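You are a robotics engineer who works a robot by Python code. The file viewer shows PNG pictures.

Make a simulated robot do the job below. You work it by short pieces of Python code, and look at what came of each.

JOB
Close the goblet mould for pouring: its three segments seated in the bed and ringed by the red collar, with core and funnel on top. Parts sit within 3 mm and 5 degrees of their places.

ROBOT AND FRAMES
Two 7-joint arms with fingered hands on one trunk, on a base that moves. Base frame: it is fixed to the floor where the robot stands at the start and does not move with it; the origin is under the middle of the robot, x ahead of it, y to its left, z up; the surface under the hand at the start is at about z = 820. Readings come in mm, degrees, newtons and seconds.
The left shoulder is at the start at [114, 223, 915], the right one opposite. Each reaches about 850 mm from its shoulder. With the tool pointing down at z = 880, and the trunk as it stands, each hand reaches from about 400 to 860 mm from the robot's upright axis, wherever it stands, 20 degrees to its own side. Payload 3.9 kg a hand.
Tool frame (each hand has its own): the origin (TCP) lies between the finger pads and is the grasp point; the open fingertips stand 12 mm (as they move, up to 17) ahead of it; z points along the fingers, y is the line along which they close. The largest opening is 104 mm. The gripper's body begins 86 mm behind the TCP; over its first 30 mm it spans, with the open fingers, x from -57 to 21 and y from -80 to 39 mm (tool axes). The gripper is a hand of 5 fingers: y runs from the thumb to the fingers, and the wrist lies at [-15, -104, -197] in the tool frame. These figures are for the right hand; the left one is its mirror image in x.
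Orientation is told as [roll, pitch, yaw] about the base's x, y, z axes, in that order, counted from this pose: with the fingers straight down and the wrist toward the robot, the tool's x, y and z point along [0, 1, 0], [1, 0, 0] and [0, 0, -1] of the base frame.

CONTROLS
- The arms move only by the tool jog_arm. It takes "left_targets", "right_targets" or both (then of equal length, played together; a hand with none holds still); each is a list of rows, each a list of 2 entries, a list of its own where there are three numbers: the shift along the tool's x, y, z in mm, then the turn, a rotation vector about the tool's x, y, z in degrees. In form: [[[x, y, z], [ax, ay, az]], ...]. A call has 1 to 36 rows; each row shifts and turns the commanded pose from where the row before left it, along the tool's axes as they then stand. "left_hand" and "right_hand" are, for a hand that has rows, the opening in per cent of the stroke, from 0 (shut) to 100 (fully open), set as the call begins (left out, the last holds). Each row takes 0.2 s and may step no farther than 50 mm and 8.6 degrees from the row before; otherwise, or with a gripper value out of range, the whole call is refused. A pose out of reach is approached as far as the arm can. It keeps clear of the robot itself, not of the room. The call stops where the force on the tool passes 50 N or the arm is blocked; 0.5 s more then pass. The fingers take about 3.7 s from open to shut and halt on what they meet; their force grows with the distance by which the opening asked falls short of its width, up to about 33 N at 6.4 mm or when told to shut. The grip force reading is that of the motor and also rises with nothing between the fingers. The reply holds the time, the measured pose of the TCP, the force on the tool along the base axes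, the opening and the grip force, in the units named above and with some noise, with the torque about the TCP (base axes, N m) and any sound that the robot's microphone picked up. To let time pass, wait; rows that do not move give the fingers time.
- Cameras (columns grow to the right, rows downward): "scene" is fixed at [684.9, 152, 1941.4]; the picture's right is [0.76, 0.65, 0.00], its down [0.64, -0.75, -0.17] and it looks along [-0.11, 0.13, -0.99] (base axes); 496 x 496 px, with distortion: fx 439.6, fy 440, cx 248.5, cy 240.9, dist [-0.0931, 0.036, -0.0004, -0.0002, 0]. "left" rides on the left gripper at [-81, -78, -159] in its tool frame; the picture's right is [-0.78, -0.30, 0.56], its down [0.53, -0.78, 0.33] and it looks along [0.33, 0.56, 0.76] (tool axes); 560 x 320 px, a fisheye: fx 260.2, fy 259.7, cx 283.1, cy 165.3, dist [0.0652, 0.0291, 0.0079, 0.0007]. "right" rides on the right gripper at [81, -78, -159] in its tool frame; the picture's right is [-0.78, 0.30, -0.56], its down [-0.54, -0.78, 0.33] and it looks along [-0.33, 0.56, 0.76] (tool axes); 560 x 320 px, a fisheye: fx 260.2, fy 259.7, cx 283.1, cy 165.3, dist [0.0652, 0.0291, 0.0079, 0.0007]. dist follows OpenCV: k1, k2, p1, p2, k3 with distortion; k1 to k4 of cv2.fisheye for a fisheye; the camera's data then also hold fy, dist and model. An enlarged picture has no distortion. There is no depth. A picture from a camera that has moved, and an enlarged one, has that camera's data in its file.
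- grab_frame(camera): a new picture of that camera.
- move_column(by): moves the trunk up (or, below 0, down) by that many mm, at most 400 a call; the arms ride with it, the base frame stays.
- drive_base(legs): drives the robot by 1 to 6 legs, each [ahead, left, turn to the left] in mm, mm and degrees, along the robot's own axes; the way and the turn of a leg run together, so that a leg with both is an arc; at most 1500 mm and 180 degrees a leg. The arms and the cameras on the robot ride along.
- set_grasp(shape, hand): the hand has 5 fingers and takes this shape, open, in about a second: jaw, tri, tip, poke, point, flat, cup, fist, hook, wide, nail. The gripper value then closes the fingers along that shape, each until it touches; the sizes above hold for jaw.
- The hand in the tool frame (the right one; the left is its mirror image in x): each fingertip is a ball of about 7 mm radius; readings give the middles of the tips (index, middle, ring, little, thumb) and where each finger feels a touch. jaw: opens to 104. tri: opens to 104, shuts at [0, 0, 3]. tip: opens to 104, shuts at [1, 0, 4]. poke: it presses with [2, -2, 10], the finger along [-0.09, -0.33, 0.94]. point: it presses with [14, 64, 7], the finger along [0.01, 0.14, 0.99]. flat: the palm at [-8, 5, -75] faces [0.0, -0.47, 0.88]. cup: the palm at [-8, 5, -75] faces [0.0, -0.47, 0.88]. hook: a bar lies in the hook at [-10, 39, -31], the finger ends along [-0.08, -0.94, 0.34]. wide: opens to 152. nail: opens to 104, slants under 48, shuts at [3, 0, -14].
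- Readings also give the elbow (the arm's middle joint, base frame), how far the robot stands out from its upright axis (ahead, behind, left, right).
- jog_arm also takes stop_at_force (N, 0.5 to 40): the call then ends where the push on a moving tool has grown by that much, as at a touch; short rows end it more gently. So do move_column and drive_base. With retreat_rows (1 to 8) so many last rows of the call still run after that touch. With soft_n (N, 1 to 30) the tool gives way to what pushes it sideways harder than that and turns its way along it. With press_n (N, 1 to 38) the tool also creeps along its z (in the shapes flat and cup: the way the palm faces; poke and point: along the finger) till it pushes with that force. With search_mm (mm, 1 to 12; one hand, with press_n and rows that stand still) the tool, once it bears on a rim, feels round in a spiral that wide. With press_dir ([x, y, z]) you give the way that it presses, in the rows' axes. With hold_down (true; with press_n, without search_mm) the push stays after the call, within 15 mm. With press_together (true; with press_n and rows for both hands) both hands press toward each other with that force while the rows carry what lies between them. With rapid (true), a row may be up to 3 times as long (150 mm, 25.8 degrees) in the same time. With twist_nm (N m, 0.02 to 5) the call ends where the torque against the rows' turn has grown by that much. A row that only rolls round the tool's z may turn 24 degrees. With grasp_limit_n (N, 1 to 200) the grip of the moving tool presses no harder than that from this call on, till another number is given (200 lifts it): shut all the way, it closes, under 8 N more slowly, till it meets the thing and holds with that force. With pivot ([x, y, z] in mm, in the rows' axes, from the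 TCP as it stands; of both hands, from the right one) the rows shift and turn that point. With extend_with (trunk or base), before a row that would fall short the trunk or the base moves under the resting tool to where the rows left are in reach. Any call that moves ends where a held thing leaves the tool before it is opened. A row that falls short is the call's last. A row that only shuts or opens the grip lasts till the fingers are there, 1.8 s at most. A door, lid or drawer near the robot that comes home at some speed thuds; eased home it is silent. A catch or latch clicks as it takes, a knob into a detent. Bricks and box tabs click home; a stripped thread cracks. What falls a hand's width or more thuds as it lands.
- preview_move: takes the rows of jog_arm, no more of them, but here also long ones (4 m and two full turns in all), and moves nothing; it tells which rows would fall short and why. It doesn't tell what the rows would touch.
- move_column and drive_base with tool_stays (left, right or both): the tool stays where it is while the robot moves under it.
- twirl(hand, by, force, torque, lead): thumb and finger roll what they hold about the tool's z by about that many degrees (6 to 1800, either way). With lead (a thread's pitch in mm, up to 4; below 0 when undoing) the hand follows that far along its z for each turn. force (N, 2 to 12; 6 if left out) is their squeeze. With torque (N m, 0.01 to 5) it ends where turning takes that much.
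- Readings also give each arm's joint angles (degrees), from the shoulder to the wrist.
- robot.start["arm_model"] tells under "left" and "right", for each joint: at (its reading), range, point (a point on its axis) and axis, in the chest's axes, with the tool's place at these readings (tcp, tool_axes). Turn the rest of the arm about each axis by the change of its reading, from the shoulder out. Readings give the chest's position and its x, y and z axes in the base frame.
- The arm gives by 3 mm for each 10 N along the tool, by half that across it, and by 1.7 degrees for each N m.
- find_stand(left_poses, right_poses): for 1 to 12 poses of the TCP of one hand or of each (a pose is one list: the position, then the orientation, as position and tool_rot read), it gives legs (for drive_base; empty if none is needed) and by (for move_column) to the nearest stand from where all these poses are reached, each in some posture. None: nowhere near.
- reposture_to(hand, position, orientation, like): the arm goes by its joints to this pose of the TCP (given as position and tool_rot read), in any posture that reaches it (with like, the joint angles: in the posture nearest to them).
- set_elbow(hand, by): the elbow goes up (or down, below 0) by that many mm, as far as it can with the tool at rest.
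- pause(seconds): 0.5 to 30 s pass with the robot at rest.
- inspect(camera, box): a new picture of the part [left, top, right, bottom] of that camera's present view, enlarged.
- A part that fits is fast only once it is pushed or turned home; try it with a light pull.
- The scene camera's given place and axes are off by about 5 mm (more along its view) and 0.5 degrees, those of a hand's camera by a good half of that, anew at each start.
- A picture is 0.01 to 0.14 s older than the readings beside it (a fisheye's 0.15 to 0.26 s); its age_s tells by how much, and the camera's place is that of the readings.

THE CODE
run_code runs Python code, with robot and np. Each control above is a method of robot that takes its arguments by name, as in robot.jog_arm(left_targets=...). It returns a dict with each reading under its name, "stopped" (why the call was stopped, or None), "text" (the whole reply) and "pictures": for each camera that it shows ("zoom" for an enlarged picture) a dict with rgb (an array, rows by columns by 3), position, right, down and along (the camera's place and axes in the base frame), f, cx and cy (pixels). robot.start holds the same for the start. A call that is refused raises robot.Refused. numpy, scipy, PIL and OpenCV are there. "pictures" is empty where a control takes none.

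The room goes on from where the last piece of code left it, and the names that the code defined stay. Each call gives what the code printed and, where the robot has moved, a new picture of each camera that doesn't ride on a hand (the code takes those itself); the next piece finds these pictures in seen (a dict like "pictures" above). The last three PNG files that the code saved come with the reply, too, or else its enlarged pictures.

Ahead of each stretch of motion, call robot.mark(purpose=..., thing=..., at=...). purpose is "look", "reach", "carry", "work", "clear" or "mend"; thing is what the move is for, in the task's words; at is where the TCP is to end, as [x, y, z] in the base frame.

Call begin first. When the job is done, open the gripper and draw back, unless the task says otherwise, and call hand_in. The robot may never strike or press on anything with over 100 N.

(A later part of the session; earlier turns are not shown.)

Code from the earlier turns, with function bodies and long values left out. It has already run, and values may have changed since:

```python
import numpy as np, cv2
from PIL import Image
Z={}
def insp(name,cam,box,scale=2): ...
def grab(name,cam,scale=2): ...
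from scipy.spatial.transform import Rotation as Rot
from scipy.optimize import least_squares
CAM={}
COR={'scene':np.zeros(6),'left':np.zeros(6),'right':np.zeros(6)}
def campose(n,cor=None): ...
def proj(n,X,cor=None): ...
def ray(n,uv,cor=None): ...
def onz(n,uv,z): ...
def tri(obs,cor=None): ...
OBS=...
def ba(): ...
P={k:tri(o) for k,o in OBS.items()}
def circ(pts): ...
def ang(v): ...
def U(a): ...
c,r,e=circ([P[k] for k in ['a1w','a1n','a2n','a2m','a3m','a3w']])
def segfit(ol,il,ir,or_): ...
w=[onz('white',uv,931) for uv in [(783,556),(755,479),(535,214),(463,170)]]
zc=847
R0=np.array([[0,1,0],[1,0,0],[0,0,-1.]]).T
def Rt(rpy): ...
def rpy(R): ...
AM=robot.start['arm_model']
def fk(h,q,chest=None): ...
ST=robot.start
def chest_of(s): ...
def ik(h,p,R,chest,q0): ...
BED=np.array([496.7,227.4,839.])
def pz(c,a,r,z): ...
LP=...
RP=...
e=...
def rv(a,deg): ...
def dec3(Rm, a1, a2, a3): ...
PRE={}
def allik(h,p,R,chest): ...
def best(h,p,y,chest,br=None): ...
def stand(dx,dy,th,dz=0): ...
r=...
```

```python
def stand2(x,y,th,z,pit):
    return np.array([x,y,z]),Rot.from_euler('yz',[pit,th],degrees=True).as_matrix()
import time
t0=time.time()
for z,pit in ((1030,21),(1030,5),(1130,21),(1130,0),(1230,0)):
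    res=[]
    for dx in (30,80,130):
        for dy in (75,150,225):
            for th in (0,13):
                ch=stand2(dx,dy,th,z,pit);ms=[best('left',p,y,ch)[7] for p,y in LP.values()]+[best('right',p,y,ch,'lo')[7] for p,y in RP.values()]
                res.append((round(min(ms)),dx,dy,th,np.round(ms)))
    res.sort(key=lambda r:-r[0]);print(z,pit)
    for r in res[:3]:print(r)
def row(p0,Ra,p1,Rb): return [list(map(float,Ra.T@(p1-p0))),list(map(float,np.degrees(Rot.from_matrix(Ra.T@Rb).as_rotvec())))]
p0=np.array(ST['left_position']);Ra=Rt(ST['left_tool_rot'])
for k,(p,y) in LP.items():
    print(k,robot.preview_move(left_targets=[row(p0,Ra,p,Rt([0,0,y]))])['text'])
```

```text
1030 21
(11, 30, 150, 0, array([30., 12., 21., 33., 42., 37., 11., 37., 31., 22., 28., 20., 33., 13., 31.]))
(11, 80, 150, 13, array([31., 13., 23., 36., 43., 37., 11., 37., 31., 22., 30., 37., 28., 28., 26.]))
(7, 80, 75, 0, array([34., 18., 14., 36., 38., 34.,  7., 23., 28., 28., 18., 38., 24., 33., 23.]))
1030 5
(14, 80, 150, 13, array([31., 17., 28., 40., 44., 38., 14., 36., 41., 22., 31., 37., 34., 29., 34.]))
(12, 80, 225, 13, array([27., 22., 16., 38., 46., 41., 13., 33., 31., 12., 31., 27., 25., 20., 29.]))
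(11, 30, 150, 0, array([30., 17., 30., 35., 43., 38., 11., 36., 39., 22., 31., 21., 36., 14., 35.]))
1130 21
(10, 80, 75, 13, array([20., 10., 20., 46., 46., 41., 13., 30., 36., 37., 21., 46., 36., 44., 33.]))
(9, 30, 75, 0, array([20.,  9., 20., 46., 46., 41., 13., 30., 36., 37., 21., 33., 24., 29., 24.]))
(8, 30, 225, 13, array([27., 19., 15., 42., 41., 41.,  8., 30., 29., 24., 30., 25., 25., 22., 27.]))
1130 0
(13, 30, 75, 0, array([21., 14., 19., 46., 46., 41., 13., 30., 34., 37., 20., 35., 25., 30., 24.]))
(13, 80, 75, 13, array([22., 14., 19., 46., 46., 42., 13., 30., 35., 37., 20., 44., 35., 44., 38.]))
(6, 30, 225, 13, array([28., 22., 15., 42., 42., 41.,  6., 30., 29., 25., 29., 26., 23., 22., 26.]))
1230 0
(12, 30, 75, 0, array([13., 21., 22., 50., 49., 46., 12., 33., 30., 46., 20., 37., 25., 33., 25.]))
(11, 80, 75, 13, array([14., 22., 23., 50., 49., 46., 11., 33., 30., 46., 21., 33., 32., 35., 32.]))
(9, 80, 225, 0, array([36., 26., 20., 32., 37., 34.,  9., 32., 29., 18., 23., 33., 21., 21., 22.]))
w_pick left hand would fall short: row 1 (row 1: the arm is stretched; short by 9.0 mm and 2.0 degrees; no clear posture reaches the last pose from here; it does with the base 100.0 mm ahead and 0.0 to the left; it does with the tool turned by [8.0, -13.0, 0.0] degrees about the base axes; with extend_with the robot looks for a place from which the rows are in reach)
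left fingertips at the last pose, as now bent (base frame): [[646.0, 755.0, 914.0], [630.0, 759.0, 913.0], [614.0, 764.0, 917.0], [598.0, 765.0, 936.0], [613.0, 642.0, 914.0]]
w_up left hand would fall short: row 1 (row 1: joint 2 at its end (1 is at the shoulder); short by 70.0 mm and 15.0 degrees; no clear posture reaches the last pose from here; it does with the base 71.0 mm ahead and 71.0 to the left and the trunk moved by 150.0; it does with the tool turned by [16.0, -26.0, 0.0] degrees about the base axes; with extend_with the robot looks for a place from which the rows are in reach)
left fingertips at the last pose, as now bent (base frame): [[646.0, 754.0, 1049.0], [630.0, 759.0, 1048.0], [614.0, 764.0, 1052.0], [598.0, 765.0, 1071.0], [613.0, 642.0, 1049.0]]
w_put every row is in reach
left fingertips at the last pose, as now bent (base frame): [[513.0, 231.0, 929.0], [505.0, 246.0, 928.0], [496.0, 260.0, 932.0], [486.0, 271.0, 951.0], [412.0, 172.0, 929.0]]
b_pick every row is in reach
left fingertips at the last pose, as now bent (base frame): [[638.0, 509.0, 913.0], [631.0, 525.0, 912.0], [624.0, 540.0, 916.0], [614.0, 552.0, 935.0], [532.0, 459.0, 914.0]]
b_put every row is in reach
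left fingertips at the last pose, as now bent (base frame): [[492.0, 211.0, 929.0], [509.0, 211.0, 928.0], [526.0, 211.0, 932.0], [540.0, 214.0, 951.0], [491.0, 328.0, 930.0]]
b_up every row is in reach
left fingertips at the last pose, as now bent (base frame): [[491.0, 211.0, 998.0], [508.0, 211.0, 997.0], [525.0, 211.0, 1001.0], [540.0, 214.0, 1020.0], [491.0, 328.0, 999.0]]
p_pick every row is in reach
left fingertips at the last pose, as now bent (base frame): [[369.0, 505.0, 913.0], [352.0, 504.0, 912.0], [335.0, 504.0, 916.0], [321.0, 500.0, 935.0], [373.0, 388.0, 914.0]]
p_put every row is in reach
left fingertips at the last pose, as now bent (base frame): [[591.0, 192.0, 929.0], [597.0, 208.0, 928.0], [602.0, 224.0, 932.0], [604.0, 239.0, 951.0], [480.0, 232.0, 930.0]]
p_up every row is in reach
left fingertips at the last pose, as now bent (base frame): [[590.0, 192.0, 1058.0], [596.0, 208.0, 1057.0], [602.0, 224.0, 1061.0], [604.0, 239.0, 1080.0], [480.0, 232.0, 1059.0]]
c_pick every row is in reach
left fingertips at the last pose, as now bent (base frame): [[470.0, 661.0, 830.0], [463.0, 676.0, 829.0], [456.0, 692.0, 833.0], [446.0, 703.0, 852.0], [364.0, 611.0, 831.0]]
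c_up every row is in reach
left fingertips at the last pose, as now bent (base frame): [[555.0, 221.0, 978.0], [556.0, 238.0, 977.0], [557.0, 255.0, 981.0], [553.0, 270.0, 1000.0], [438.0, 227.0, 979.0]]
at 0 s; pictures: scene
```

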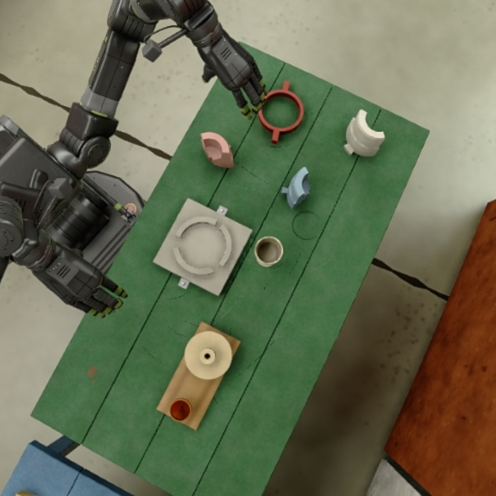

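```python
S=dict(ST)
def upd(r):
    for k,v in r.items():
        if k!='pictures': S[k]=v
    return r
robot.mark(purpose='reach',thing='white segment',at=[628,700,990])
r=upd(robot.move_column(by=120,tool_stays='both'));print(r['text'])
def stand(dx,dy,th):
    cp,cR=chest_of(S);b=np.r_[S['robot x, y, heading'][:2],0];Rz=Rot.from_euler('z',th,degrees=True).as_matrix();return Rz@(cp-b)+b+[dx,dy,0],Rz@cR
res=[]
for dx in (0,25,50,75):
    for dy in (100,130,160,190):
        for th in (0,7,13):
            ch=stand(dx,dy,th);ms=[best('left',p,y,ch)[7] for p,y in LP.values()]+[best('right',p,y,ch,'lo')[7] for p,y in RP.values()]
            res.append((round(min(ms)),dx,dy,th,np.round(ms)))
res.sort(key=lambda r:-r[0])
for r in res[:10]:print(r)
```

```text
clock: 2.5
left_position: [385.9, 470.2, 1126.4]
left_tool_rot: [-0.1, 0.2, -0.1]
left_ft_force: [-0.2, 0.4, -0.6]
left_wrist_torque: [0.0, 0.0, -0.03]
left_grip_width: 103.4
left_grasp_force: 0.0
left_shape: jaw
left_fingertips: [[-6.5, 58.2, 3.4], [10.7, 59.3, 4.9], [28.6, 60.6, -0.7], [42.9, 57.3, -18.6], [0.3, -58.8, 2.6]]
left_joint angles: [30.3, 104.3, 17.5, 100.4, 103.8, -89.0, 14.3]
left_elbow: [41.1, 538.8, 1149.5]
right_position: [435.7, 37.5, 1125.9]
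right_tool_rot: [-0.1, 0.2, 0.0]
right_ft_force: [0.1, -1.0, -1.0]
right_wrist_torque: [-0.01, 0.01, -0.02]
right_grip_width: 103.8
right_grasp_force: 0.1
right_shape: jaw
right_fingertips: [[6.1, 58.8, 3.5], [-11.2, 59.0, 4.2], [-28.0, 58.9, -0.4], [-43.5, 56.7, -19.2], [0.1, -59.6, 1.4]]
right_joint angles: [133.1, 12.2, -78.5, 95.7, -91.6, 101.1, -96.9]
right_elbow: [320.4, -272.4, 1244.6]
trunk travel left (down, up): [-184.0, 207.0]
robot x, y, heading: [3.8, 2.4, -0.0]
stands out: [512.0, 421.0, 609.0, 331.0]
chest position: [15.4, 2.5, 1064.7]
chest axes: [[0.9877, -0.0004, -0.1566], [0.0001, 1.0, -0.0022], [0.1566, 0.0021, 0.9877]]
(12, 50, 100, 7, array([32., 16., 22., 41., 44., 38., 12., 30., 39., 28., 24., 40., 37., 34., 37.]))
(11, 25, 100, 0, array([32., 16., 21., 39., 43., 38., 11., 30., 39., 28., 23., 31., 29., 25., 28.]))
(11, 25, 130, 0, array([32., 25., 25., 38., 43., 40., 11., 31., 38., 23., 25., 28., 34., 20., 34.]))
(11, 50, 130, 13, array([28., 11., 29., 42., 45., 40., 13., 37., 41., 27., 30., 39., 34., 31., 36.]))
(11, 50, 160, 13, array([33., 19., 25., 40., 47., 41., 11., 39., 40., 22., 33., 36., 30., 26., 34.]))
(11, 75, 100, 13, array([33., 17., 22., 42., 44., 38., 11., 30., 40., 28., 23., 41., 35., 38., 34.]))
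(11, 75, 130, 13, array([34., 25., 26., 40., 43., 39., 11., 32., 41., 23., 25., 40., 31., 33., 34.]))
(10, 25, 160, 7, array([33., 18., 29., 39., 47., 41., 10., 39., 41., 23., 33., 30., 39., 20., 37.]))
(10, 50, 130, 7, array([33., 25., 26., 38., 44., 40., 10., 32., 40., 23., 26., 37., 39., 30., 37.]))
(10, 50, 190, 13, array([31., 25., 20., 39., 48., 42., 10., 37., 36., 18., 36., 32., 27., 21., 30.]))
at 3 s; pictures: scene
```

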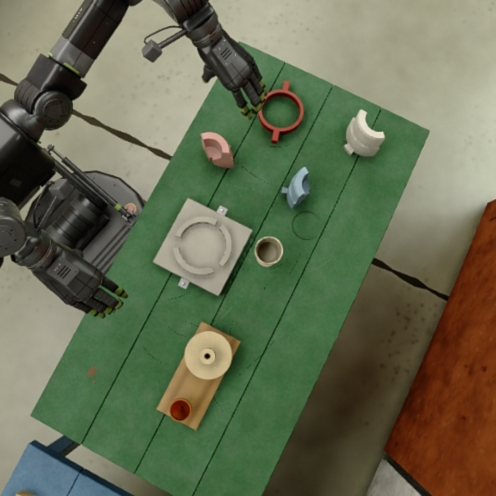

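```python
robot.mark(purpose='reach',thing='white segment',at=[628,700,990])
r=upd(robot.drive_base(legs=[[60,140,10]]));print(r['stopped'])
r=upd(robot.set_grasp(shape='tri',hand='left'));print(r['text'])
grab('L1','left');grab('R1','right')
```

```text
None
clock: 5.5
left_position: [342.1, 675.7, 1126.6]
left_tool_rot: [-0.1, 0.1, 10.3]
left_ft_force: [-0.5, -0.7, -0.9]
left_wrist_torque: [0.0, -0.03, 0.03]
left_grip_width: 102.1
left_grasp_force: 0.1
left_shape: tri
left_fingertips: [[-8.6, 58.0, 3.3], [9.2, 58.3, 4.5], [25.1, -7.9, -50.7], [36.1, -8.9, -54.8], [0.3, -58.8, 2.6]]
left_joint angles: [30.2, 104.4, 17.5, 100.3, 103.8, -88.9, 14.3]
left_elbow: [-5.7, 681.5, 1147.6]
right_position: [468.9, 257.4, 1126.2]
right_tool_rot: [-0.2, 0.1, 10.3]
right_ft_force: [0.3, -0.1, 0.9]
right_wrist_torque: [0.01, 0.02, -0.04]
right_grip_width: 103.8
right_grasp_force: 0.0
right_shape: jaw
right_fingertips: [[6.1, 58.8, 3.5], [-11.2, 59.0, 4.2], [-28.0, 58.9, -0.4], [-43.5, 56.7, -19.2], [0.1, -59.6, 1.4]]
right_joint angles: [133.2, 12.2, -78.4, 95.7, -91.5, 101.2, -96.9]
right_elbow: [411.5, -67.5, 1246.7]
trunk travel left (down, up): [-183.0, 209.0]
robot x, y, heading: [46.7, 146.0, 10.1]
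stands out: [511.0, 422.0, 608.0, 331.0]
chest position: [61.9, 150.2, 1064.3]
chest axes: [[0.9723, 0.1738, -0.1563], [-0.1763, 0.9843, -0.0022], [0.1534, 0.0297, 0.9877]]
at 6 s; pictures: scene, L1.png, R1.png
```

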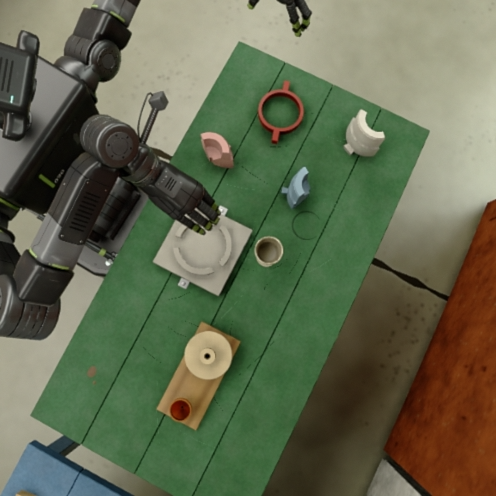

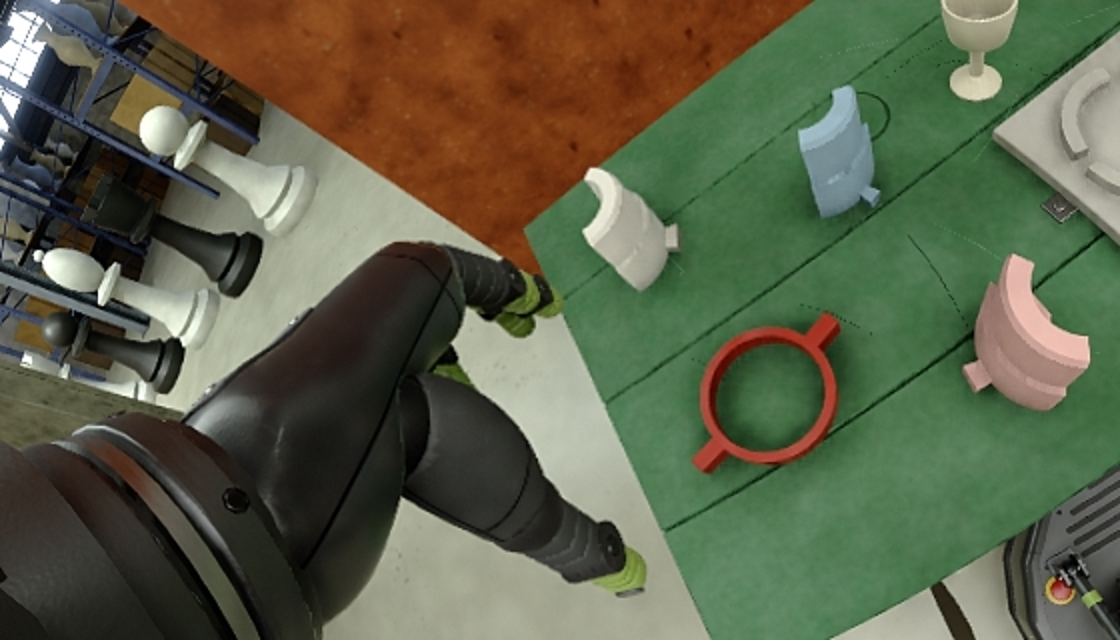

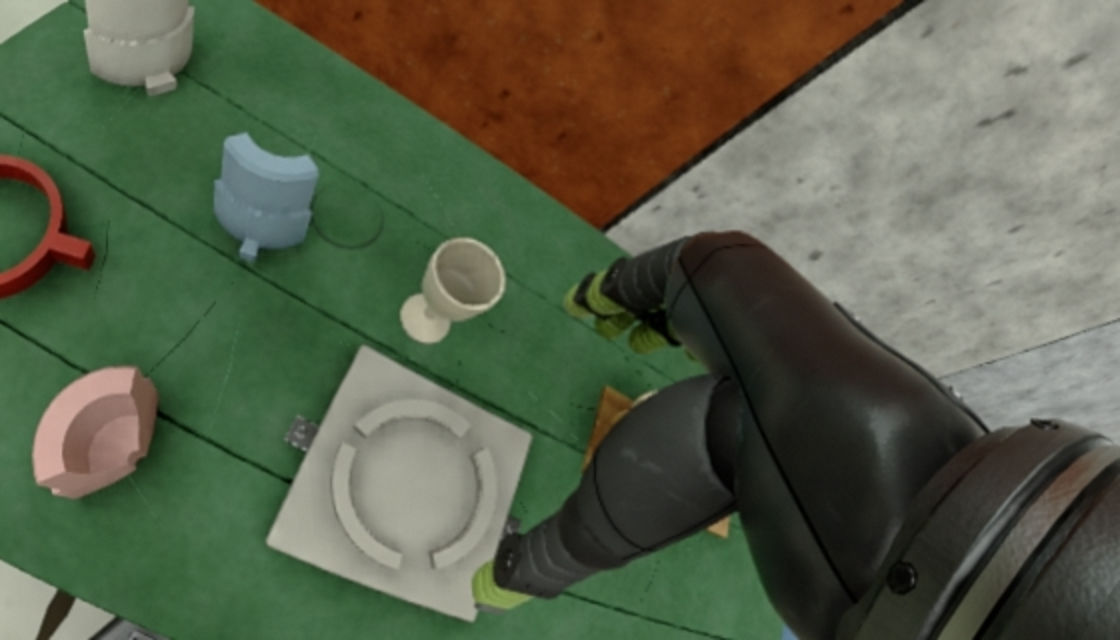

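```python
from scipy.ndimage import map_coordinates, gaussian_filter
POSE={n:(c+'0' if c!='scene' else None) for n,c in CAM.items()}
def rawproj(p,X):
    R=np.array([p['right'],p['down'],p['along']]).T;q=(np.atleast_2d(X)-p['position'])@R
    K=np.array([[p['f'],0,p['cx']],[0,p['fy'],p['cy']],[0,0,1.]])
    if p['model']=='fisheye': return cv2.fisheye.projectPoints(q[None],np.zeros(3),np.zeros(3),K,np.array(p['dist']))[0][0]
    return cv2.projectPoints(q,np.zeros(3),np.zeros(3),K,np.array(p['dist']))[0][:,0]
def look(name,cam,X,rad,pose=None,save=True):
    p=robot.grab_frame(camera=cam)['pictures'][cam];X=np.array(X,float)
    uv=rawproj(p,X)[0];s=max(p['f']*rad/np.linalg.norm(X-p['position'])*1.1,12);Hh,W=p['rgb'].shape[:2]
    box=[int(max(0,uv[0]-s)),int(max(0,uv[1]-s)),int(min(W,uv[0]+s)),int(min(Hh,uv[1]+s))]
    if box[2]-box[0]<12 or box[3]-box[1]<12: print(name,'out of view');return
    z=robot.inspect(camera=cam,box=box)['pictures']['zoom'];Z[name]=z;CAM[name]=cam;POSE[name]=pose
    if save: Image.fromarray(z['rgb']).resize((z['rgb'].shape[1]*2,)*2,Image.BICUBIC).save(name+'.png')
    return name
G=dict(H=107.5,ri=33.3,rt=48.6,ru=51.8,hc=6.,rl=57.5,hs=53.,rk=73.,hk=10.,zt=823.3,
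 w_x=637.7,w_y=740.4,w_a=256.3,w_s=139.4,w_k=24.,b_x=621.4,b_y=507.,b_a=208.2,b_s=99.,b_k=11.7,p_x=372.4,p_y=405.2,p_a=94.8,p_s=119.4,p_k=17.5,
 bx=496.7,by=227.4,bz=849.2,bro=73.3,bri=60.3,nw=213.1,nb=92.9,np_=-16.9,sw=25.4,sb=13.8,sp=19.3,
 c_x=417.,c_y=639.,c_h=22.,c_ri=52.4,c_ro=60.7)
for s in 'wbpc':
    for k in ('dz','tx','ty'): G[s+'_'+k]=0.
for c in COR:
    for i in range(6): G[f'{c}_{i}']=COR[c][i]
def campose(n,g=None):
    g=g or G;p=Z[n];c=np.array([g[f'{CAM[n]}_{i}']+g.get(f'{POSE[n]}_{i}',0) for i in range(6)])
    if 'R' not in p:
        u,s,vt=np.linalg.svd(np.array([p['right'],p['down'],p['along']]).T);p['R']=u@vt
    R=p['R'];return p['position']+R@c[:3],R@cv2.Rodrigues(np.radians(c[3:]))[0]
def frame(o,g):
    if o=='B': return np.array([g['bx'],g['by'],g['bz']]),np.eye(3)
    R=cv2.Rodrigues(np.radians([g[o+'_tx'],g[o+'_ty'],0.]))[0]@cv2.Rodrigues(np.radians([0,0,float(g.get(o+'_a',0))]))[0]
    return np.array([g[o+'_x'],g[o+'_y'],g['zt']+g[o+'_dz']]),R
def cyl(r,a,z): r,a,z=np.broadcast_arrays(r,a,z);a=np.radians(a);return np.c_[r*np.cos(a),r*np.sin(a),z]
def curves(o,g,e=0.):
    L=lambda a,b,n:a+(b-a)*(np.linspace(.5/n+.04,1-.5/n-.04,n)+e)
    if o in 'wbp':
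        s=g[o+'_s']/2;k=g[o+'_k']/2;H=g['H']
        c=[cyl(g['ri'],L(-s,s,16),H),cyl(g['rt'],L(-s,s,20),H),cyl(g['ru'],L(-s,s,12),H-g['hc']),cyl(g['rl'],L(-s,s,16),g['hs']),cyl(g['rl'],L(-s,-k,8),0),cyl(g['rl'],L(k,s,8),0),cyl(g['rk']*np.cos(np.radians(k))/np.cos(np.radians(L(-k,k,4))),L(-k,k,4),g['hk'])]
        for sg in (1,-1):
            c+=[cyl(L(g['ri'],g['rt'],6),sg*s,H),cyl(g['ru'],sg*s,L(g['hs'],H-g['hc'],8)),cyl(g['rl'],sg*s,L(0,g['hs'],8)),cyl(L(g['rl'],g['rk'],5),sg*k,g['hk'])]
    elif o=='B':
        c=[]
        for a,b in ((g['np_']+g['sp']/2,g['nb']-g['sb']/2),(g['nb']+g['sb']/2,g['nw']-g['sw']/2),(g['nw']+g['sw']/2,g['np_']+360-g['sp']/2)):
            c+=[cyl(g['bro'],L(a,b,24),0),cyl(L(g['bri'],g['bro'],6),a,0),cyl(L(g['bri'],g['bro'],6),b,0)]
    elif o=='c':
        c=[cyl(g['c_ri'],L(-15,375,50),g['c_h']),cyl(g['c_ro'],L(-15,375,50),g['c_h']),cyl(g['c_ro'],L(-15,375,30),0)]
    else: c=XC[o](g,L)
    t,R=frame(o,g);return np.vstack(c)@R.T+t
XC={};XI={}
def inside(o,g,X):
    t,R=frame(o,g);q=(X-t)@R;r=np.hypot(q[...,0],q[...,1]);a=np.abs(np.degrees(np.arctan2(q[...,1],q[...,0])));z=q[...,2]
    if o in 'wbp':
        H=g['H'];ro=np.where(z<g['hs'],g['rl'],np.interp(z,[H-g['hc'],H],[g['ru'],g['rt']]));ri=np.interp(z,[0,3,15,48,68,H],[27,27,7,7,27.7,g['ri']])
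        return (z>0)&(z<H)&(((a<g[o+'_s']/2)&(r<ro)&(r>ri))|((a<g[o+'_k']/2)&(q[...,0]<g['rk']*np.cos(np.radians(g[o+'_k']/2)))&(r>50)&(z<g['hk'])))
    if o=='B': return (z<0)&(r<g['bro'])&(r>58.3)
    if o=='c': return (z>0)&(z<g['c_h'])&(r>g['c_ri'])&(r<g['c_ro'])
    return XI[o](g,r,z)
def iscol(o,c):
    r,g_,b=c[...,0],c[...,1],c[...,2]
    if o in 'wBk': return (r>85)&(r>0.93*g_)&(r<1.17*g_)&(b>0.62*g_)&(b<1.05*g_)
    if o=='b': return (b>1.1*r)&(b>0.97*g_)&(b>75)
    if o=='p': return (r>1.12*g_)&(r<1.7*g_)&(r>85)
    if o=='c': return (r>1.7*g_)&(r>50)
    return r>1.25*g_
def detect(n,o,wmm,occ=None):
    p=Z[n]
    if 'sm' not in p: p['sm']=[gaussian_filter(p['rgb'][...,i].astype(float),.8) for i in range(3)]
    X=curves(o,G);t,R=campose(n);d=t-X;D=np.linalg.norm(d,axis=1);d/=D[:,None]
    st=np.r_[np.arange(.3,3,.5),np.arange(3,150,1.5)];Q=X[:,None]+d[:,None]*st[None,:,None]
    vis=((X-t)@R)[:,2]>10
    for oo in set(o+(occ or '')): vis&=~inside(oo,G,Q).any(1)
    uv=(proj(n,X)-.5)/2;tg=(proj(n,curves(o,G,1e-3))-.5)/2-uv;tg/=np.linalg.norm(tg,axis=1)[:,None];nr=np.c_[-tg[:,1],tg[:,0]]
    N=p['rgb'].shape[0];out=[]
    for i in np.where(vis&(uv>8).all(1)&(uv<N-8).all(1))[0]:
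        d0=ray(n,uv[i]*2+.5)[1];d1=ray(n,(uv[i]+nr[i])*2+.5)[1];sc=np.linalg.norm(d1-d0)*D[i]
        w=max(wmm/sc,2.5);s=np.arange(-w-3,w+3.01,.5)
        pts=uv[i]+s[:,None,None]*nr[i]+np.arange(-2,3)[None,:,None]*tg[i]
        col=np.stack([map_coordinates(c,[pts[...,1],pts[...,0]],order=1,mode='nearest').mean(1) for c in p['sm']],-1)
        gr=np.linalg.norm(np.gradient(col,axis=0),axis=1)*2
        pk=[j for j in range(6,len(s)-6) if gr[j]>gr[j-1] and gr[j]>=gr[j+1] and gr[j]>6 and gr[j]>1.5*min(gr[j-5],gr[j+5])]
        pk=[j for j in pk if iscol(o,col[j-5]) or iscol(o,col[j+5])]
        if not pk: continue
        j=max(pk,key=lambda j:min(gr[j],25)*np.exp(-(s[j]/w)**2))
        ds=.5*(gr[j-1]-gr[j+1])/(gr[j-1]-2*gr[j]+gr[j+1])
        out.append([i,*((uv[i]+(s[j]+.5*ds)*nr[i])*2+.5),*nr[i],sc/2])
    return np.array(out).reshape(-1,6)
def prior(k):
    b,_,i=k.rpartition('_')
    if b=='scene': return [5,5,8,.5,.5,.5][int(i)]
    if b in('left','right'): return [3,3,4,.3,.3,.3][int(i)]
    if b.startswith(('left','right')): return [.3,.3,.3,.05,.05,.05][int(i)]
DET={}
def fit(pairs,keys,ws=(2.5,1.2,.7),occ=None,old=(),pts=False,pri={}):
    for w in ws:
        for n,o in pairs: DET[n,o]=detect(n,o,w,occ)
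        use=[q for q in list(pairs)+list(old) if len(DET[q])]
        def res(x,sep=False):
            g=dict(G);g.update(zip(keys,x));C={o:curves(o,g) for o in set(o for n,o in use)};r=[]
            for n,o in use:
                d=DET[n,o];r.append(((proj(n,C[o][d[:,0].astype(int)],g)-d[:,1:3])*d[:,3:5]).sum(1)*d[:,5])
            if sep: return r
            r=np.concatenate(r)/.25;r=np.sign(r)*np.sqrt(np.log1p(r*r))*.6;ex=[]
            if pts:
                for k in pts:
                    X=tri(OBS[k],g)
                    for n,uv in OBS[k].items():
                        t,d=ray(n,uv,g);v=X-t;ex+=list((v-d*(v@d))/0.3)
            return np.r_[r,ex,[g[k]/prior(k) for k in keys if prior(k)],[(g[k]-m)/s for k,(m,s) in pri.items()]]
        x0=np.array([G[k] if k in G else 0. for k in keys])
        s=least_squares(lambda dx:res(x0+dx-1),np.ones(len(keys)),diff_step=1e-4,max_nfev=15);x=x0+s.x-1;G.update(zip(keys,x))
    rr=res(x,True);print({f'{n}/{o}':(len(r),round(float(np.median(np.abs(r))),2)) for (n,o),r in zip(use,rr)})
    sd=np.sqrt(np.diag(np.linalg.pinv(s.jac.T@s.jac)));print(' '.join(f'{k}={G[k]:.2f}({d:.2f})' for k,d in zip(keys,sd)))
def overlay(n,objs,name=None):
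    im=np.array(Image.fromarray(Z[n]['rgb']).resize((Z[n]['rgb'].shape[1]*2,)*2,Image.BICUBIC))
    for o in objs:
        uv=proj(n,curves(o,G));d=DET.get((n,o),np.zeros((0,6)))
        for i,u in enumerate(uv):
            if np.abs(u).max()<3000: cv2.circle(im,(int(round(u[0])),int(round(u[1]))),3 if i in d[:,0] else 1,(255,0,255) if i in d[:,0] else (0,0,255),-1)
    Image.fromarray(im).save((name or n+'_ov')+'.png')
def ctr(o,h=55): t,R=frame(o,G);return t+R[:,2]*h
for o in 'wbpc': look(o+'L1','left',ctr(o,55 if o!='c' else 10),85,'left1',False)
look('BL1','left',BED,110,'left1',False)
for o in 'bp': look(o+'R1','right',ctr(o),85,'right1',False)
look('BR1','right',BED,100,'right1',False)
look('cS1','scene',ctr('c',10),95,None,False)
PAIRS=[('pink','p'),('blue','b'),('white','w'),('bedS','B'),('bedL','B'),('bedR','B'),('pinkL','p'),('blueL','b'),('collarL','c'),('blueR','b'),('cS1','c'),('wL1','w'),('bL1','b'),('pL1','p'),('cL1','c'),('BL1','B'),('bR1','b'),('pR1','p'),('BR1','B')]
K6=lambda *a:[f'{c}_{i}' for c in a for i in range(6)]
t0=time.time()
fit(PAIRS,K6('scene','left','right','left0','left1','right0','right1')+'zt w_x w_y w_a b_x b_y b_a p_x p_y p_a bx by bz c_x c_y'.split(),ws=(4,2,1))
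print(time.time()-t0)
overlay('wL1','w');overlay('pR1','p');overlay('BR1','B')
```

```text
{'pink/p': (96, 0.13), 'blue/b': (111, 0.11), 'white/w': (114, 0.1), 'bedS/B': (108, 0.1), 'bedL/B': (108, 0.06), 'bedR/B': (108, 0.04), 'pinkL/p': (90, 0.11), 'blueL/b': (135, 0.1), 'collarL/c': (63, 0.12), 'blueR/b': (106, 0.09), 'cS1/c': (104, 0.17), 'wL1/w': (114, 0.07), 'bL1/b': (118, 0.1), 'pL1/p': (115, 0.11), 'cL1/c': (108, 0.1), 'BL1/B': (63, 0.08), 'bR1/b': (124, 0.09), 'pR1/p': (88, 0.09), 'BR1/B': (108, 0.05)}
scene_0=0.43(1.71) scene_1=-3.54(1.74) scene_2=4.43(2.36) scene_3=0.23(0.04) scene_4=0.84(0.04) scene_5=0.20(0.04) left_0=2.08(1.79) left_1=1.81(1.57) left_2=-10.84(2.17) left_3=0.18(0.05) left_4=0.30(0.05) left_5=0.06(0.05) right_0=-1.57(1.80) right_1=2.94(1.59) right_2=1.92(2.16) right_3=0.07(0.06) right_4=0.01(0.06) right_5=0.28(0.05) left0_0=0.07(0.26) left0_1=0.31(0.26) left0_2=0.34(0.24) left0_3=-0.05(0.04) left0_4=0.01(0.04) left0_5=-0.03(0.04) left1_0=-0.05(0.26) left1_1=-0.30(0.26) left1_2=-0.40(0.24) left1_3=0.06(0.04) left1_4=-0.01(0.04) left1_5=0.03(0.04) right0_0=-0.20(0.26) right0_1=-0.06(0.27) right0_2=-0.14(0.26) right0_3=0.02(0.04) right0_4=-0.04(0.04) right0_5=0.00(0.04) right1_0=0.19(0.26) right1_1=0.09(0.27) right1_2=0.15(0.26) right1_3=-0.02(0.04) right1_4=0.04(0.04) right1_5=0.00(0.04) zt=824.70(2.38) w_x=633.43(1.54) w_y=740.02(1.60) w_a=256.19(0.10) b_x=616.71(1.53) b_y=505.77(1.58) b_a=208.06(0.08) p_x=367.64(1.52) p_y=404.31(1.55) p_a=94.59(0.08) bx=491.89(1.52) by=226.71(1.57) bz=851.29(2.38) c_x=412.26(1.52) c_y=638.84(1.56)
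13.476968050003052
at 6 s; pictures: wL1_ov.png, pR1_ov.png, BR1_ov.png
```

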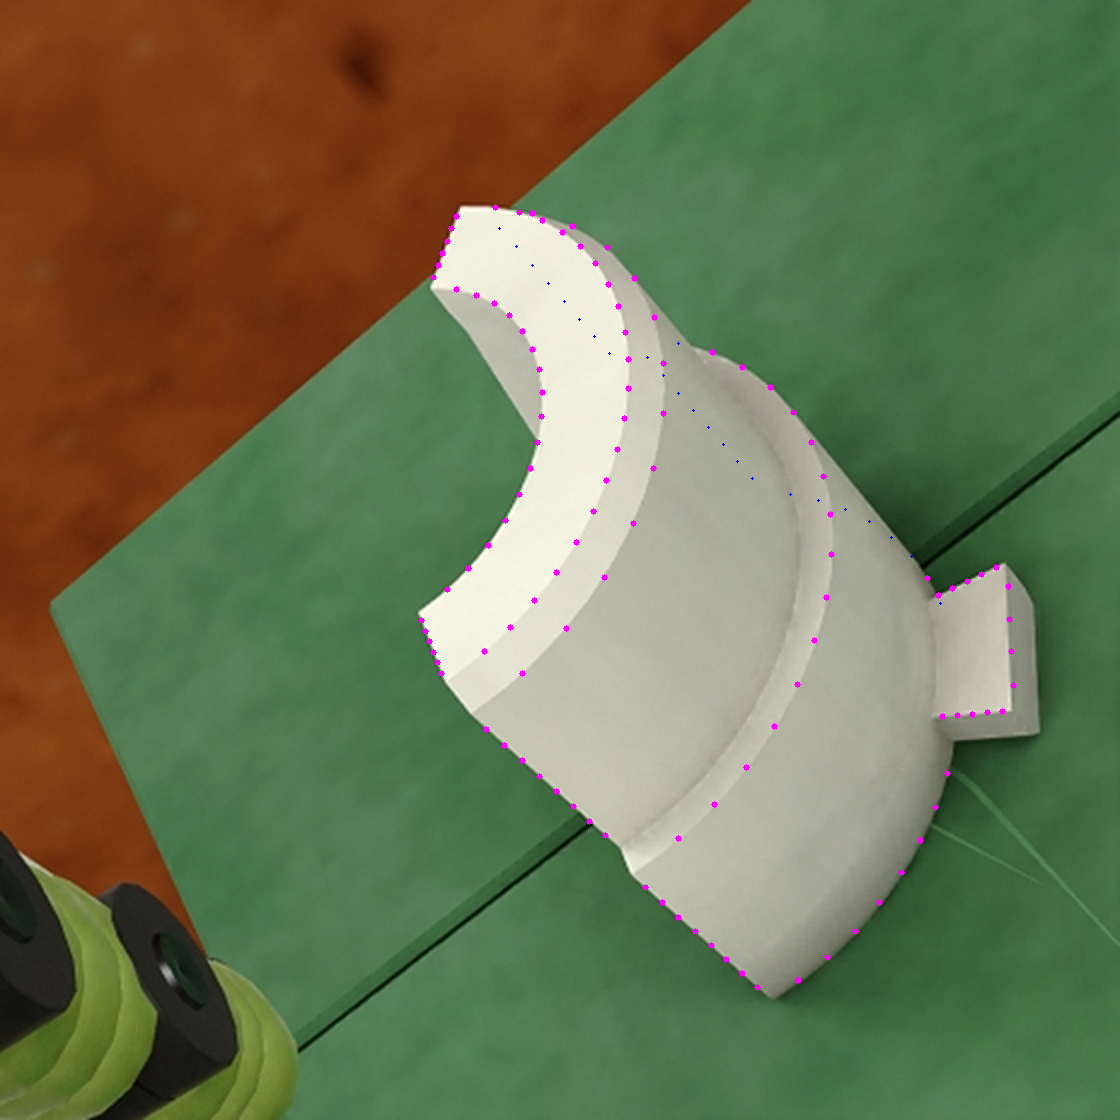

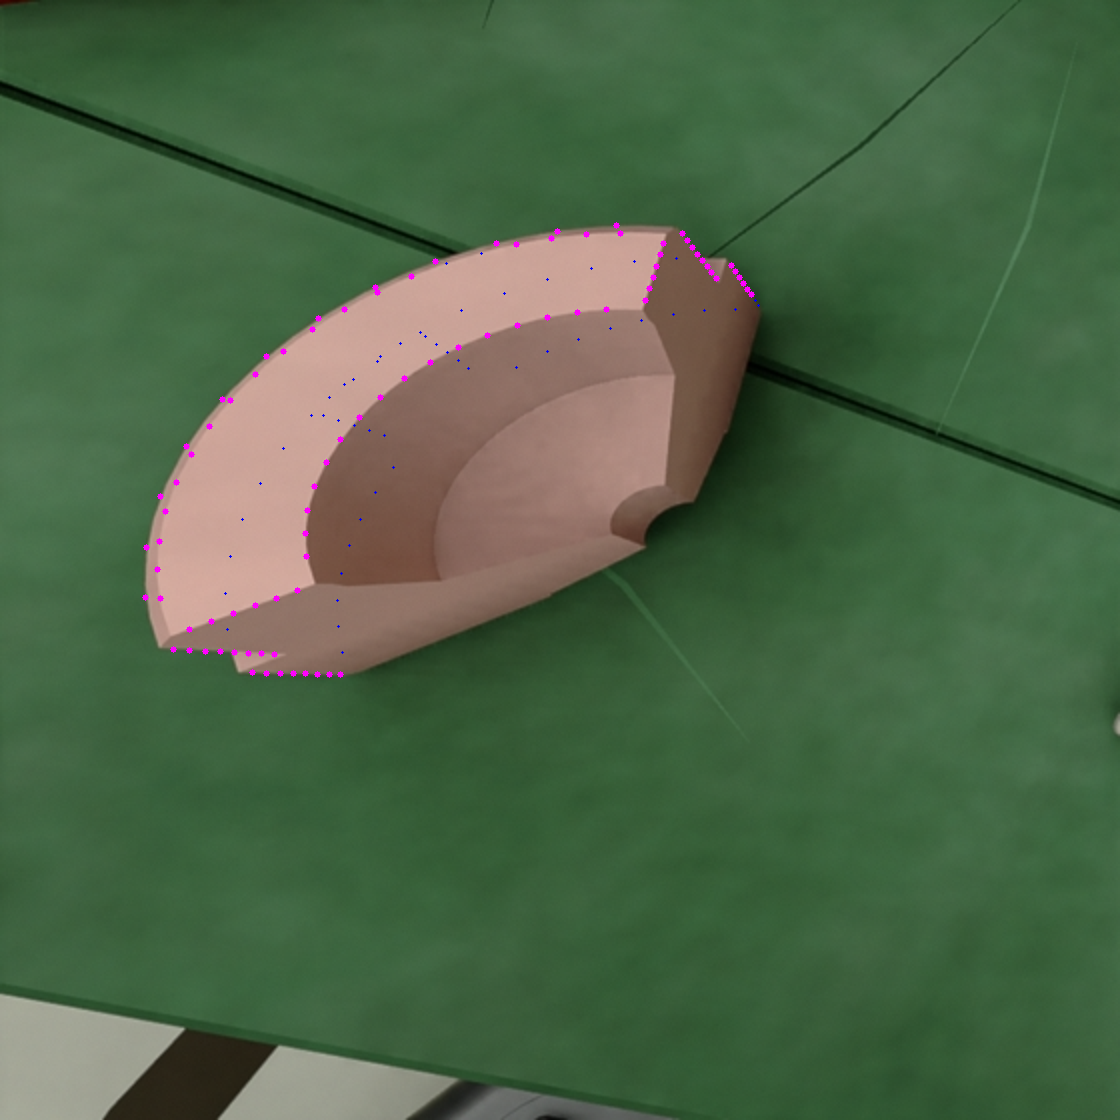

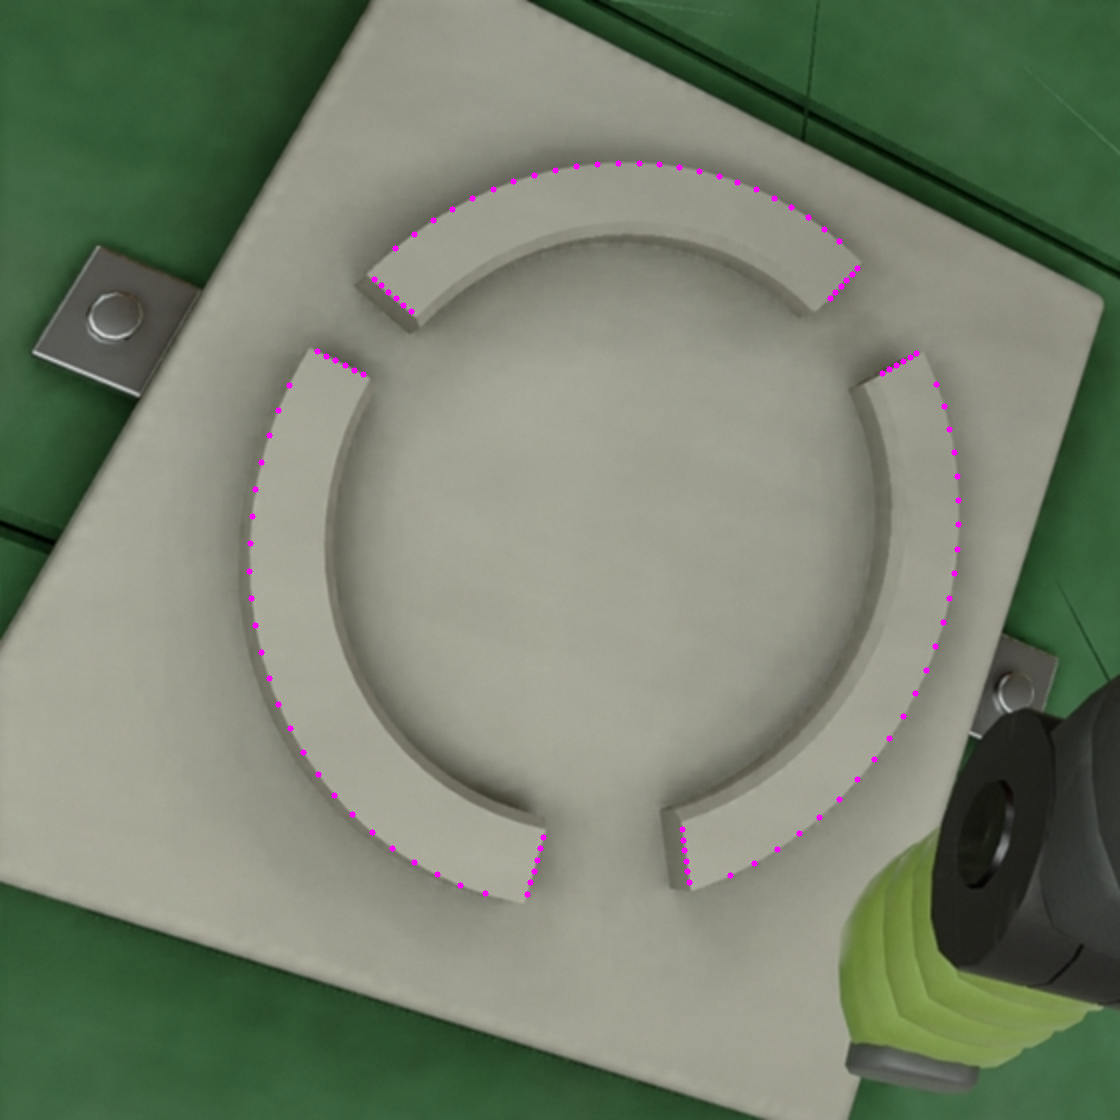

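```python
from scipy.interpolate import BSpline
from scipy.spatial.transform import Slerp
def cur(h): return np.array(S[h+'_position'],float),Rt(S[h+'_tool_rot'])
def dense(h,wps,blend=40):
    # wps: (position, rpy); corners are rounded
    p,R=cur(h);W=[np.r_[p,S[h+'_tool_rot']]]+[np.r_[a,b] for a,b in wps];pts=[W[0]]
    for i in range(1,len(W)-1):
        a,b,c=W[i-1:i+2];bl=blend[i-1] if hasattr(blend,'__len__') else blend
        A=b+(a-b)*min(.5 if i>1 else 1,bl/max(np.linalg.norm((a-b)[:3]),1e-6));Cc=b+(c-b)*min(.5 if i<len(W)-2 else 1,bl/max(np.linalg.norm((c-b)[:3]),1e-6))
        pts+=[(1-t)**2*A+2*t*(1-t)*b+t*t*Cc for t in np.linspace(0,1,12)]
    return np.array(pts+[W[-1]])
def cost(pts,v,w):
    d=np.diff(pts,axis=0);return np.r_[0,np.cumsum(np.maximum(np.linalg.norm(d[:,:3],axis=1)/v,np.linalg.norm(d[:,3:],axis=1)/w)+1e-9)]
def plan(h,wps,v=42,w=7.5,blend=40,n=None,ramp=2):
    pts=dense(h,wps,blend);c=cost(pts,v,w);n=n or int(np.ceil(c[-1]+ramp))
    k=np.arange(n);sp=np.minimum(1,np.minimum((k+1)/(ramp+1),(n-k)/(ramp+1)));s=np.r_[0,np.cumsum(sp)]/sp.sum()*c[-1]
    Q=np.stack([np.interp(s,c,pts[:,j]) for j in range(6)],1)
    return [row(Q[i,:3],Rt(Q[i,3:]),Q[i+1,:3],Rt(Q[i+1,3:])) for i in range(n)]
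ZR=[[0,0,0],[0,0,0]]
def rep(r,h):
    print('stopped:',r['stopped'])
    for l in r['text'].split('\n'):
        if l.startswith(h) or not l.startswith(('left_','right_','trunk','robot x','stands','chest a','clock')): print(l)
def jog(h,rows,hand=None,**kw):
    a={h+'_targets':rows}
    if hand is not None:a[h+'_hand']=hand
    r=upd(robot.jog_arm(**a,**kw));rep(r,h);return r
def prior(k):
    b,_,i=k.rpartition('_')
    if b=='scene': return [5,5,12,.5,.5,.5][int(i)]
    if b in('left','right'): return [3,3,7,.3,.3,.3][int(i)]
    if b.startswith(('left','right')): return [.3,.3,.3,.05,.05,.05][int(i)]
GEO='H ri rt ru hc rl hs rk hk w_s w_k b_s b_k p_s p_k bro nw nb np_ sw sb sp c_h c_ri c_ro'.split()
POS='zt w_x w_y w_a b_x b_y b_a p_x p_y p_a bx by bz c_x c_y'.split()
fit(PAIRS,K6('scene','left','right','left0','left1','right0','right1')+POS+GEO,ws=(1.5,.8))
pw=pz([G['w_x'],G['w_y']],G['w_a'],41.5,975)
rl=plan('left',[(pw+[-15,0,55],[0,0,72]),(pw,[0,0,G['w_a']-180])],blend=50)
rr=plan('right',[([600,-50,1080],[0,0,30])],n=len(rl))
print(len(rl),robot.preview_move(left_targets=rl,right_targets=rr)['text'])
```

```text
{'pink/p': (97, 0.06), 'blue/b': (111, 0.03), 'white/w': (114, 0.03), 'bedS/B': (108, 0.03), 'bedL/B': (108, 0.02), 'bedR/B': (108, 0.03), 'pinkL/p': (91, 0.04), 'blueL/b': (136, 0.03), 'collarL/c': (64, 0.05), 'blueR/b': (107, 0.02), 'cS1/c': (104, 0.04), 'wL1/w': (112, 0.02), 'bL1/b': (118, 0.02), 'pL1/p': (116, 0.03), 'cL1/c': (108, 0.03), 'BL1/B': (62, 0.02), 'bR1/b': (123, 0.02), 'pR1/p': (89, 0.03), 'BR1/B': (108, 0.02)}
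scene_0=5.79(2.80) scene_1=-0.71(2.86) scene_2=-0.65(3.08) scene_3=0.22(0.05) scene_4=0.76(0.04) scene_5=0.05(0.11) left_0=0.93(2.04) left_1=0.61(1.87) left_2=-9.46(3.43) left_3=0.17(0.08) left_4=0.23(0.06) left_5=-0.07(0.10) right_0=0.07(2.12) right_1=0.83(1.91) right_2=3.46(3.51) right_3=0.17(0.08) right_4=0.03(0.07) right_5=0.19(0.10) left0_0=0.11(0.27) left0_1=0.12(0.27) left0_2=0.23(0.25) left0_3=-0.04(0.04) left0_4=0.02(0.04) left0_5=-0.03(0.04) left1_0=-0.10(0.27) left1_1=-0.11(0.27) left1_2=-0.25(0.25) left1_3=0.05(0.04) left1_4=-0.01(0.04) left1_5=0.03(0.04) right0_0=0.13(0.27) right0_1=-0.01(0.28) right0_2=-0.13(0.27) right0_3=0.02(0.04) right0_4=-0.02(0.04) right0_5=-0.00(0.04) right1_0=-0.13(0.27) right1_1=0.02(0.28) right1_2=0.14(0.27) right1_3=-0.02(0.04) right1_4=0.02(0.04) right1_5=0.01(0.04) zt=822.84(3.95) w_x=637.33(3.22) w_y=743.24(2.46) w_a=256.31(0.15) b_x=621.08(3.09) b_y=507.57(2.20) b_a=208.25(0.13) p_x=370.70(2.51) p_y=404.80(1.84) p_a=94.76(0.13) bx=496.23(2.79) by=226.37(2.00) bz=848.76(3.90) c_x=415.00(2.68) c_y=640.59(2.07) H=107.51(0.36) ri=33.48(0.14) rt=49.05(0.17) ru=52.05(0.17) hc=6.01(0.11) rl=58.03(0.19) hs=52.56(0.24) rk=73.18(0.25) hk=9.71(0.23) w_s=138.95(0.38) w_k=24.15(0.20) b_s=99.11(0.24) b_k=12.13(0.11) p_s=119.08(0.29) p_k=18.11(0.20) bro=73.86(0.21) nw=213.20(0.13) nb=93.16(0.13) np_=-16.82(0.13) sw=25.49(0.11) sb=13.50(0.10) sp=19.55(0.10) c_h=22.12(0.27) c_ri=52.53(0.15) c_ro=60.87(0.18)
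12 every row is in reach
left fingertips at the last pose, as now bent (base frame): [[650.0, 755.0, 973.0], [633.0, 760.0, 972.0], [601.0, 699.0, 1028.0], [591.0, 701.0, 1031.0], [614.0, 643.0, 974.0]]
right fingertips at the last pose, as now bent (base frame): [[646.0, -18.0, 1078.0], [655.0, -32.0, 1077.0], [664.0, -47.0, 1080.0], [670.0, -61.0, 1099.0], [548.0, -81.0, 1078.0]]
at 6 s; pictures: scene
```

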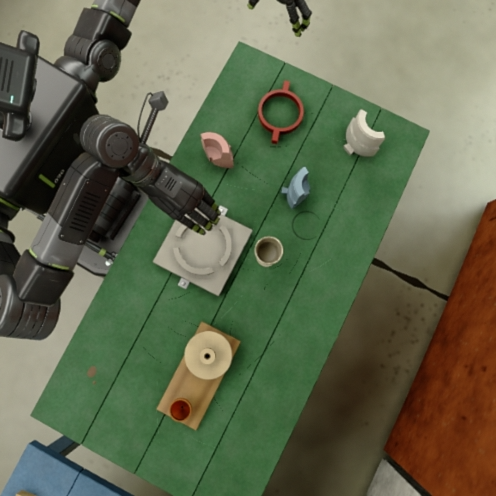

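```python
robot.mark(purpose='reach',thing='white segment',at=[float(pw[0]),float(pw[1]),913])
r=upd(robot.jog_arm(left_targets=rl,right_targets=rr,left_hand=42));print(r['text'])
grab('L2','left');grab('R2','right')
look('wL2','left',ctr('w'),85,'left2',False)
look('BR2','right',BED,100,'right2',False)
overlay('wL2','w')
```

```text
clock: 9.3
left_position: [627.5, 703.3, 975.0]
left_tool_rot: [0.2, -0.2, 76.1]
left_ft_force: [0.1, 0.4, 0.2]
left_wrist_torque: [-0.02, 0.02, -0.02]
left_grip_width: 43.8
left_grasp_force: 0.0
left_shape: tri
left_fingertips: [[-9.4, 29.2, 4.2], [9.4, 29.7, 4.0], [25.5, -8.4, -54.8], [36.6, -7.7, -60.6], [0.8, -30.1, 3.2]]
left_joint angles: [-53.7, 146.2, 51.5, 52.1, 84.6, -79.3, 80.1]
left_elbow: [285.1, 589.2, 1174.6]
right_position: [599.9, -52.3, 1078.4]
right_tool_rot: [0.1, 0.2, 29.8]
right_ft_force: [0.3, 0.6, -0.3]
right_wrist_torque: [0.0, -0.02, -0.01]
right_grip_width: 103.8
right_grasp_force: 0.0
right_shape: jaw
right_fingertips: [[6.1, 58.8, 3.5], [-11.2, 59.0, 4.2], [-28.0, 58.9, -0.4], [-43.5, 56.7, -19.2], [0.1, -59.6, 1.4]]
right_joint angles: [119.9, 62.3, -76.0, 99.7, -86.9, 85.3, -159.5]
right_elbow: [342.1, -312.6, 1122.6]
left joints allow a turn about the tool's z of: [100.0, 0.0]
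right joints allow a turn about the tool's z of: [140.0, -10.0]
trunk travel left (down, up): [-183.0, 209.0]
robot x, y, heading: [46.7, 146.0, 10.1]
stands out: [710.0, 421.0, 513.0, 576.0]
chest position: [63.8, 148.1, 1064.6]
chest axes: [[0.9719, 0.1741, -0.1584], [-0.1763, 0.9843, 0.0002], [0.156, 0.0278, 0.9874]]
at 9 s; pictures: scene, L2.png, R2.png, wL2_ov.png
```

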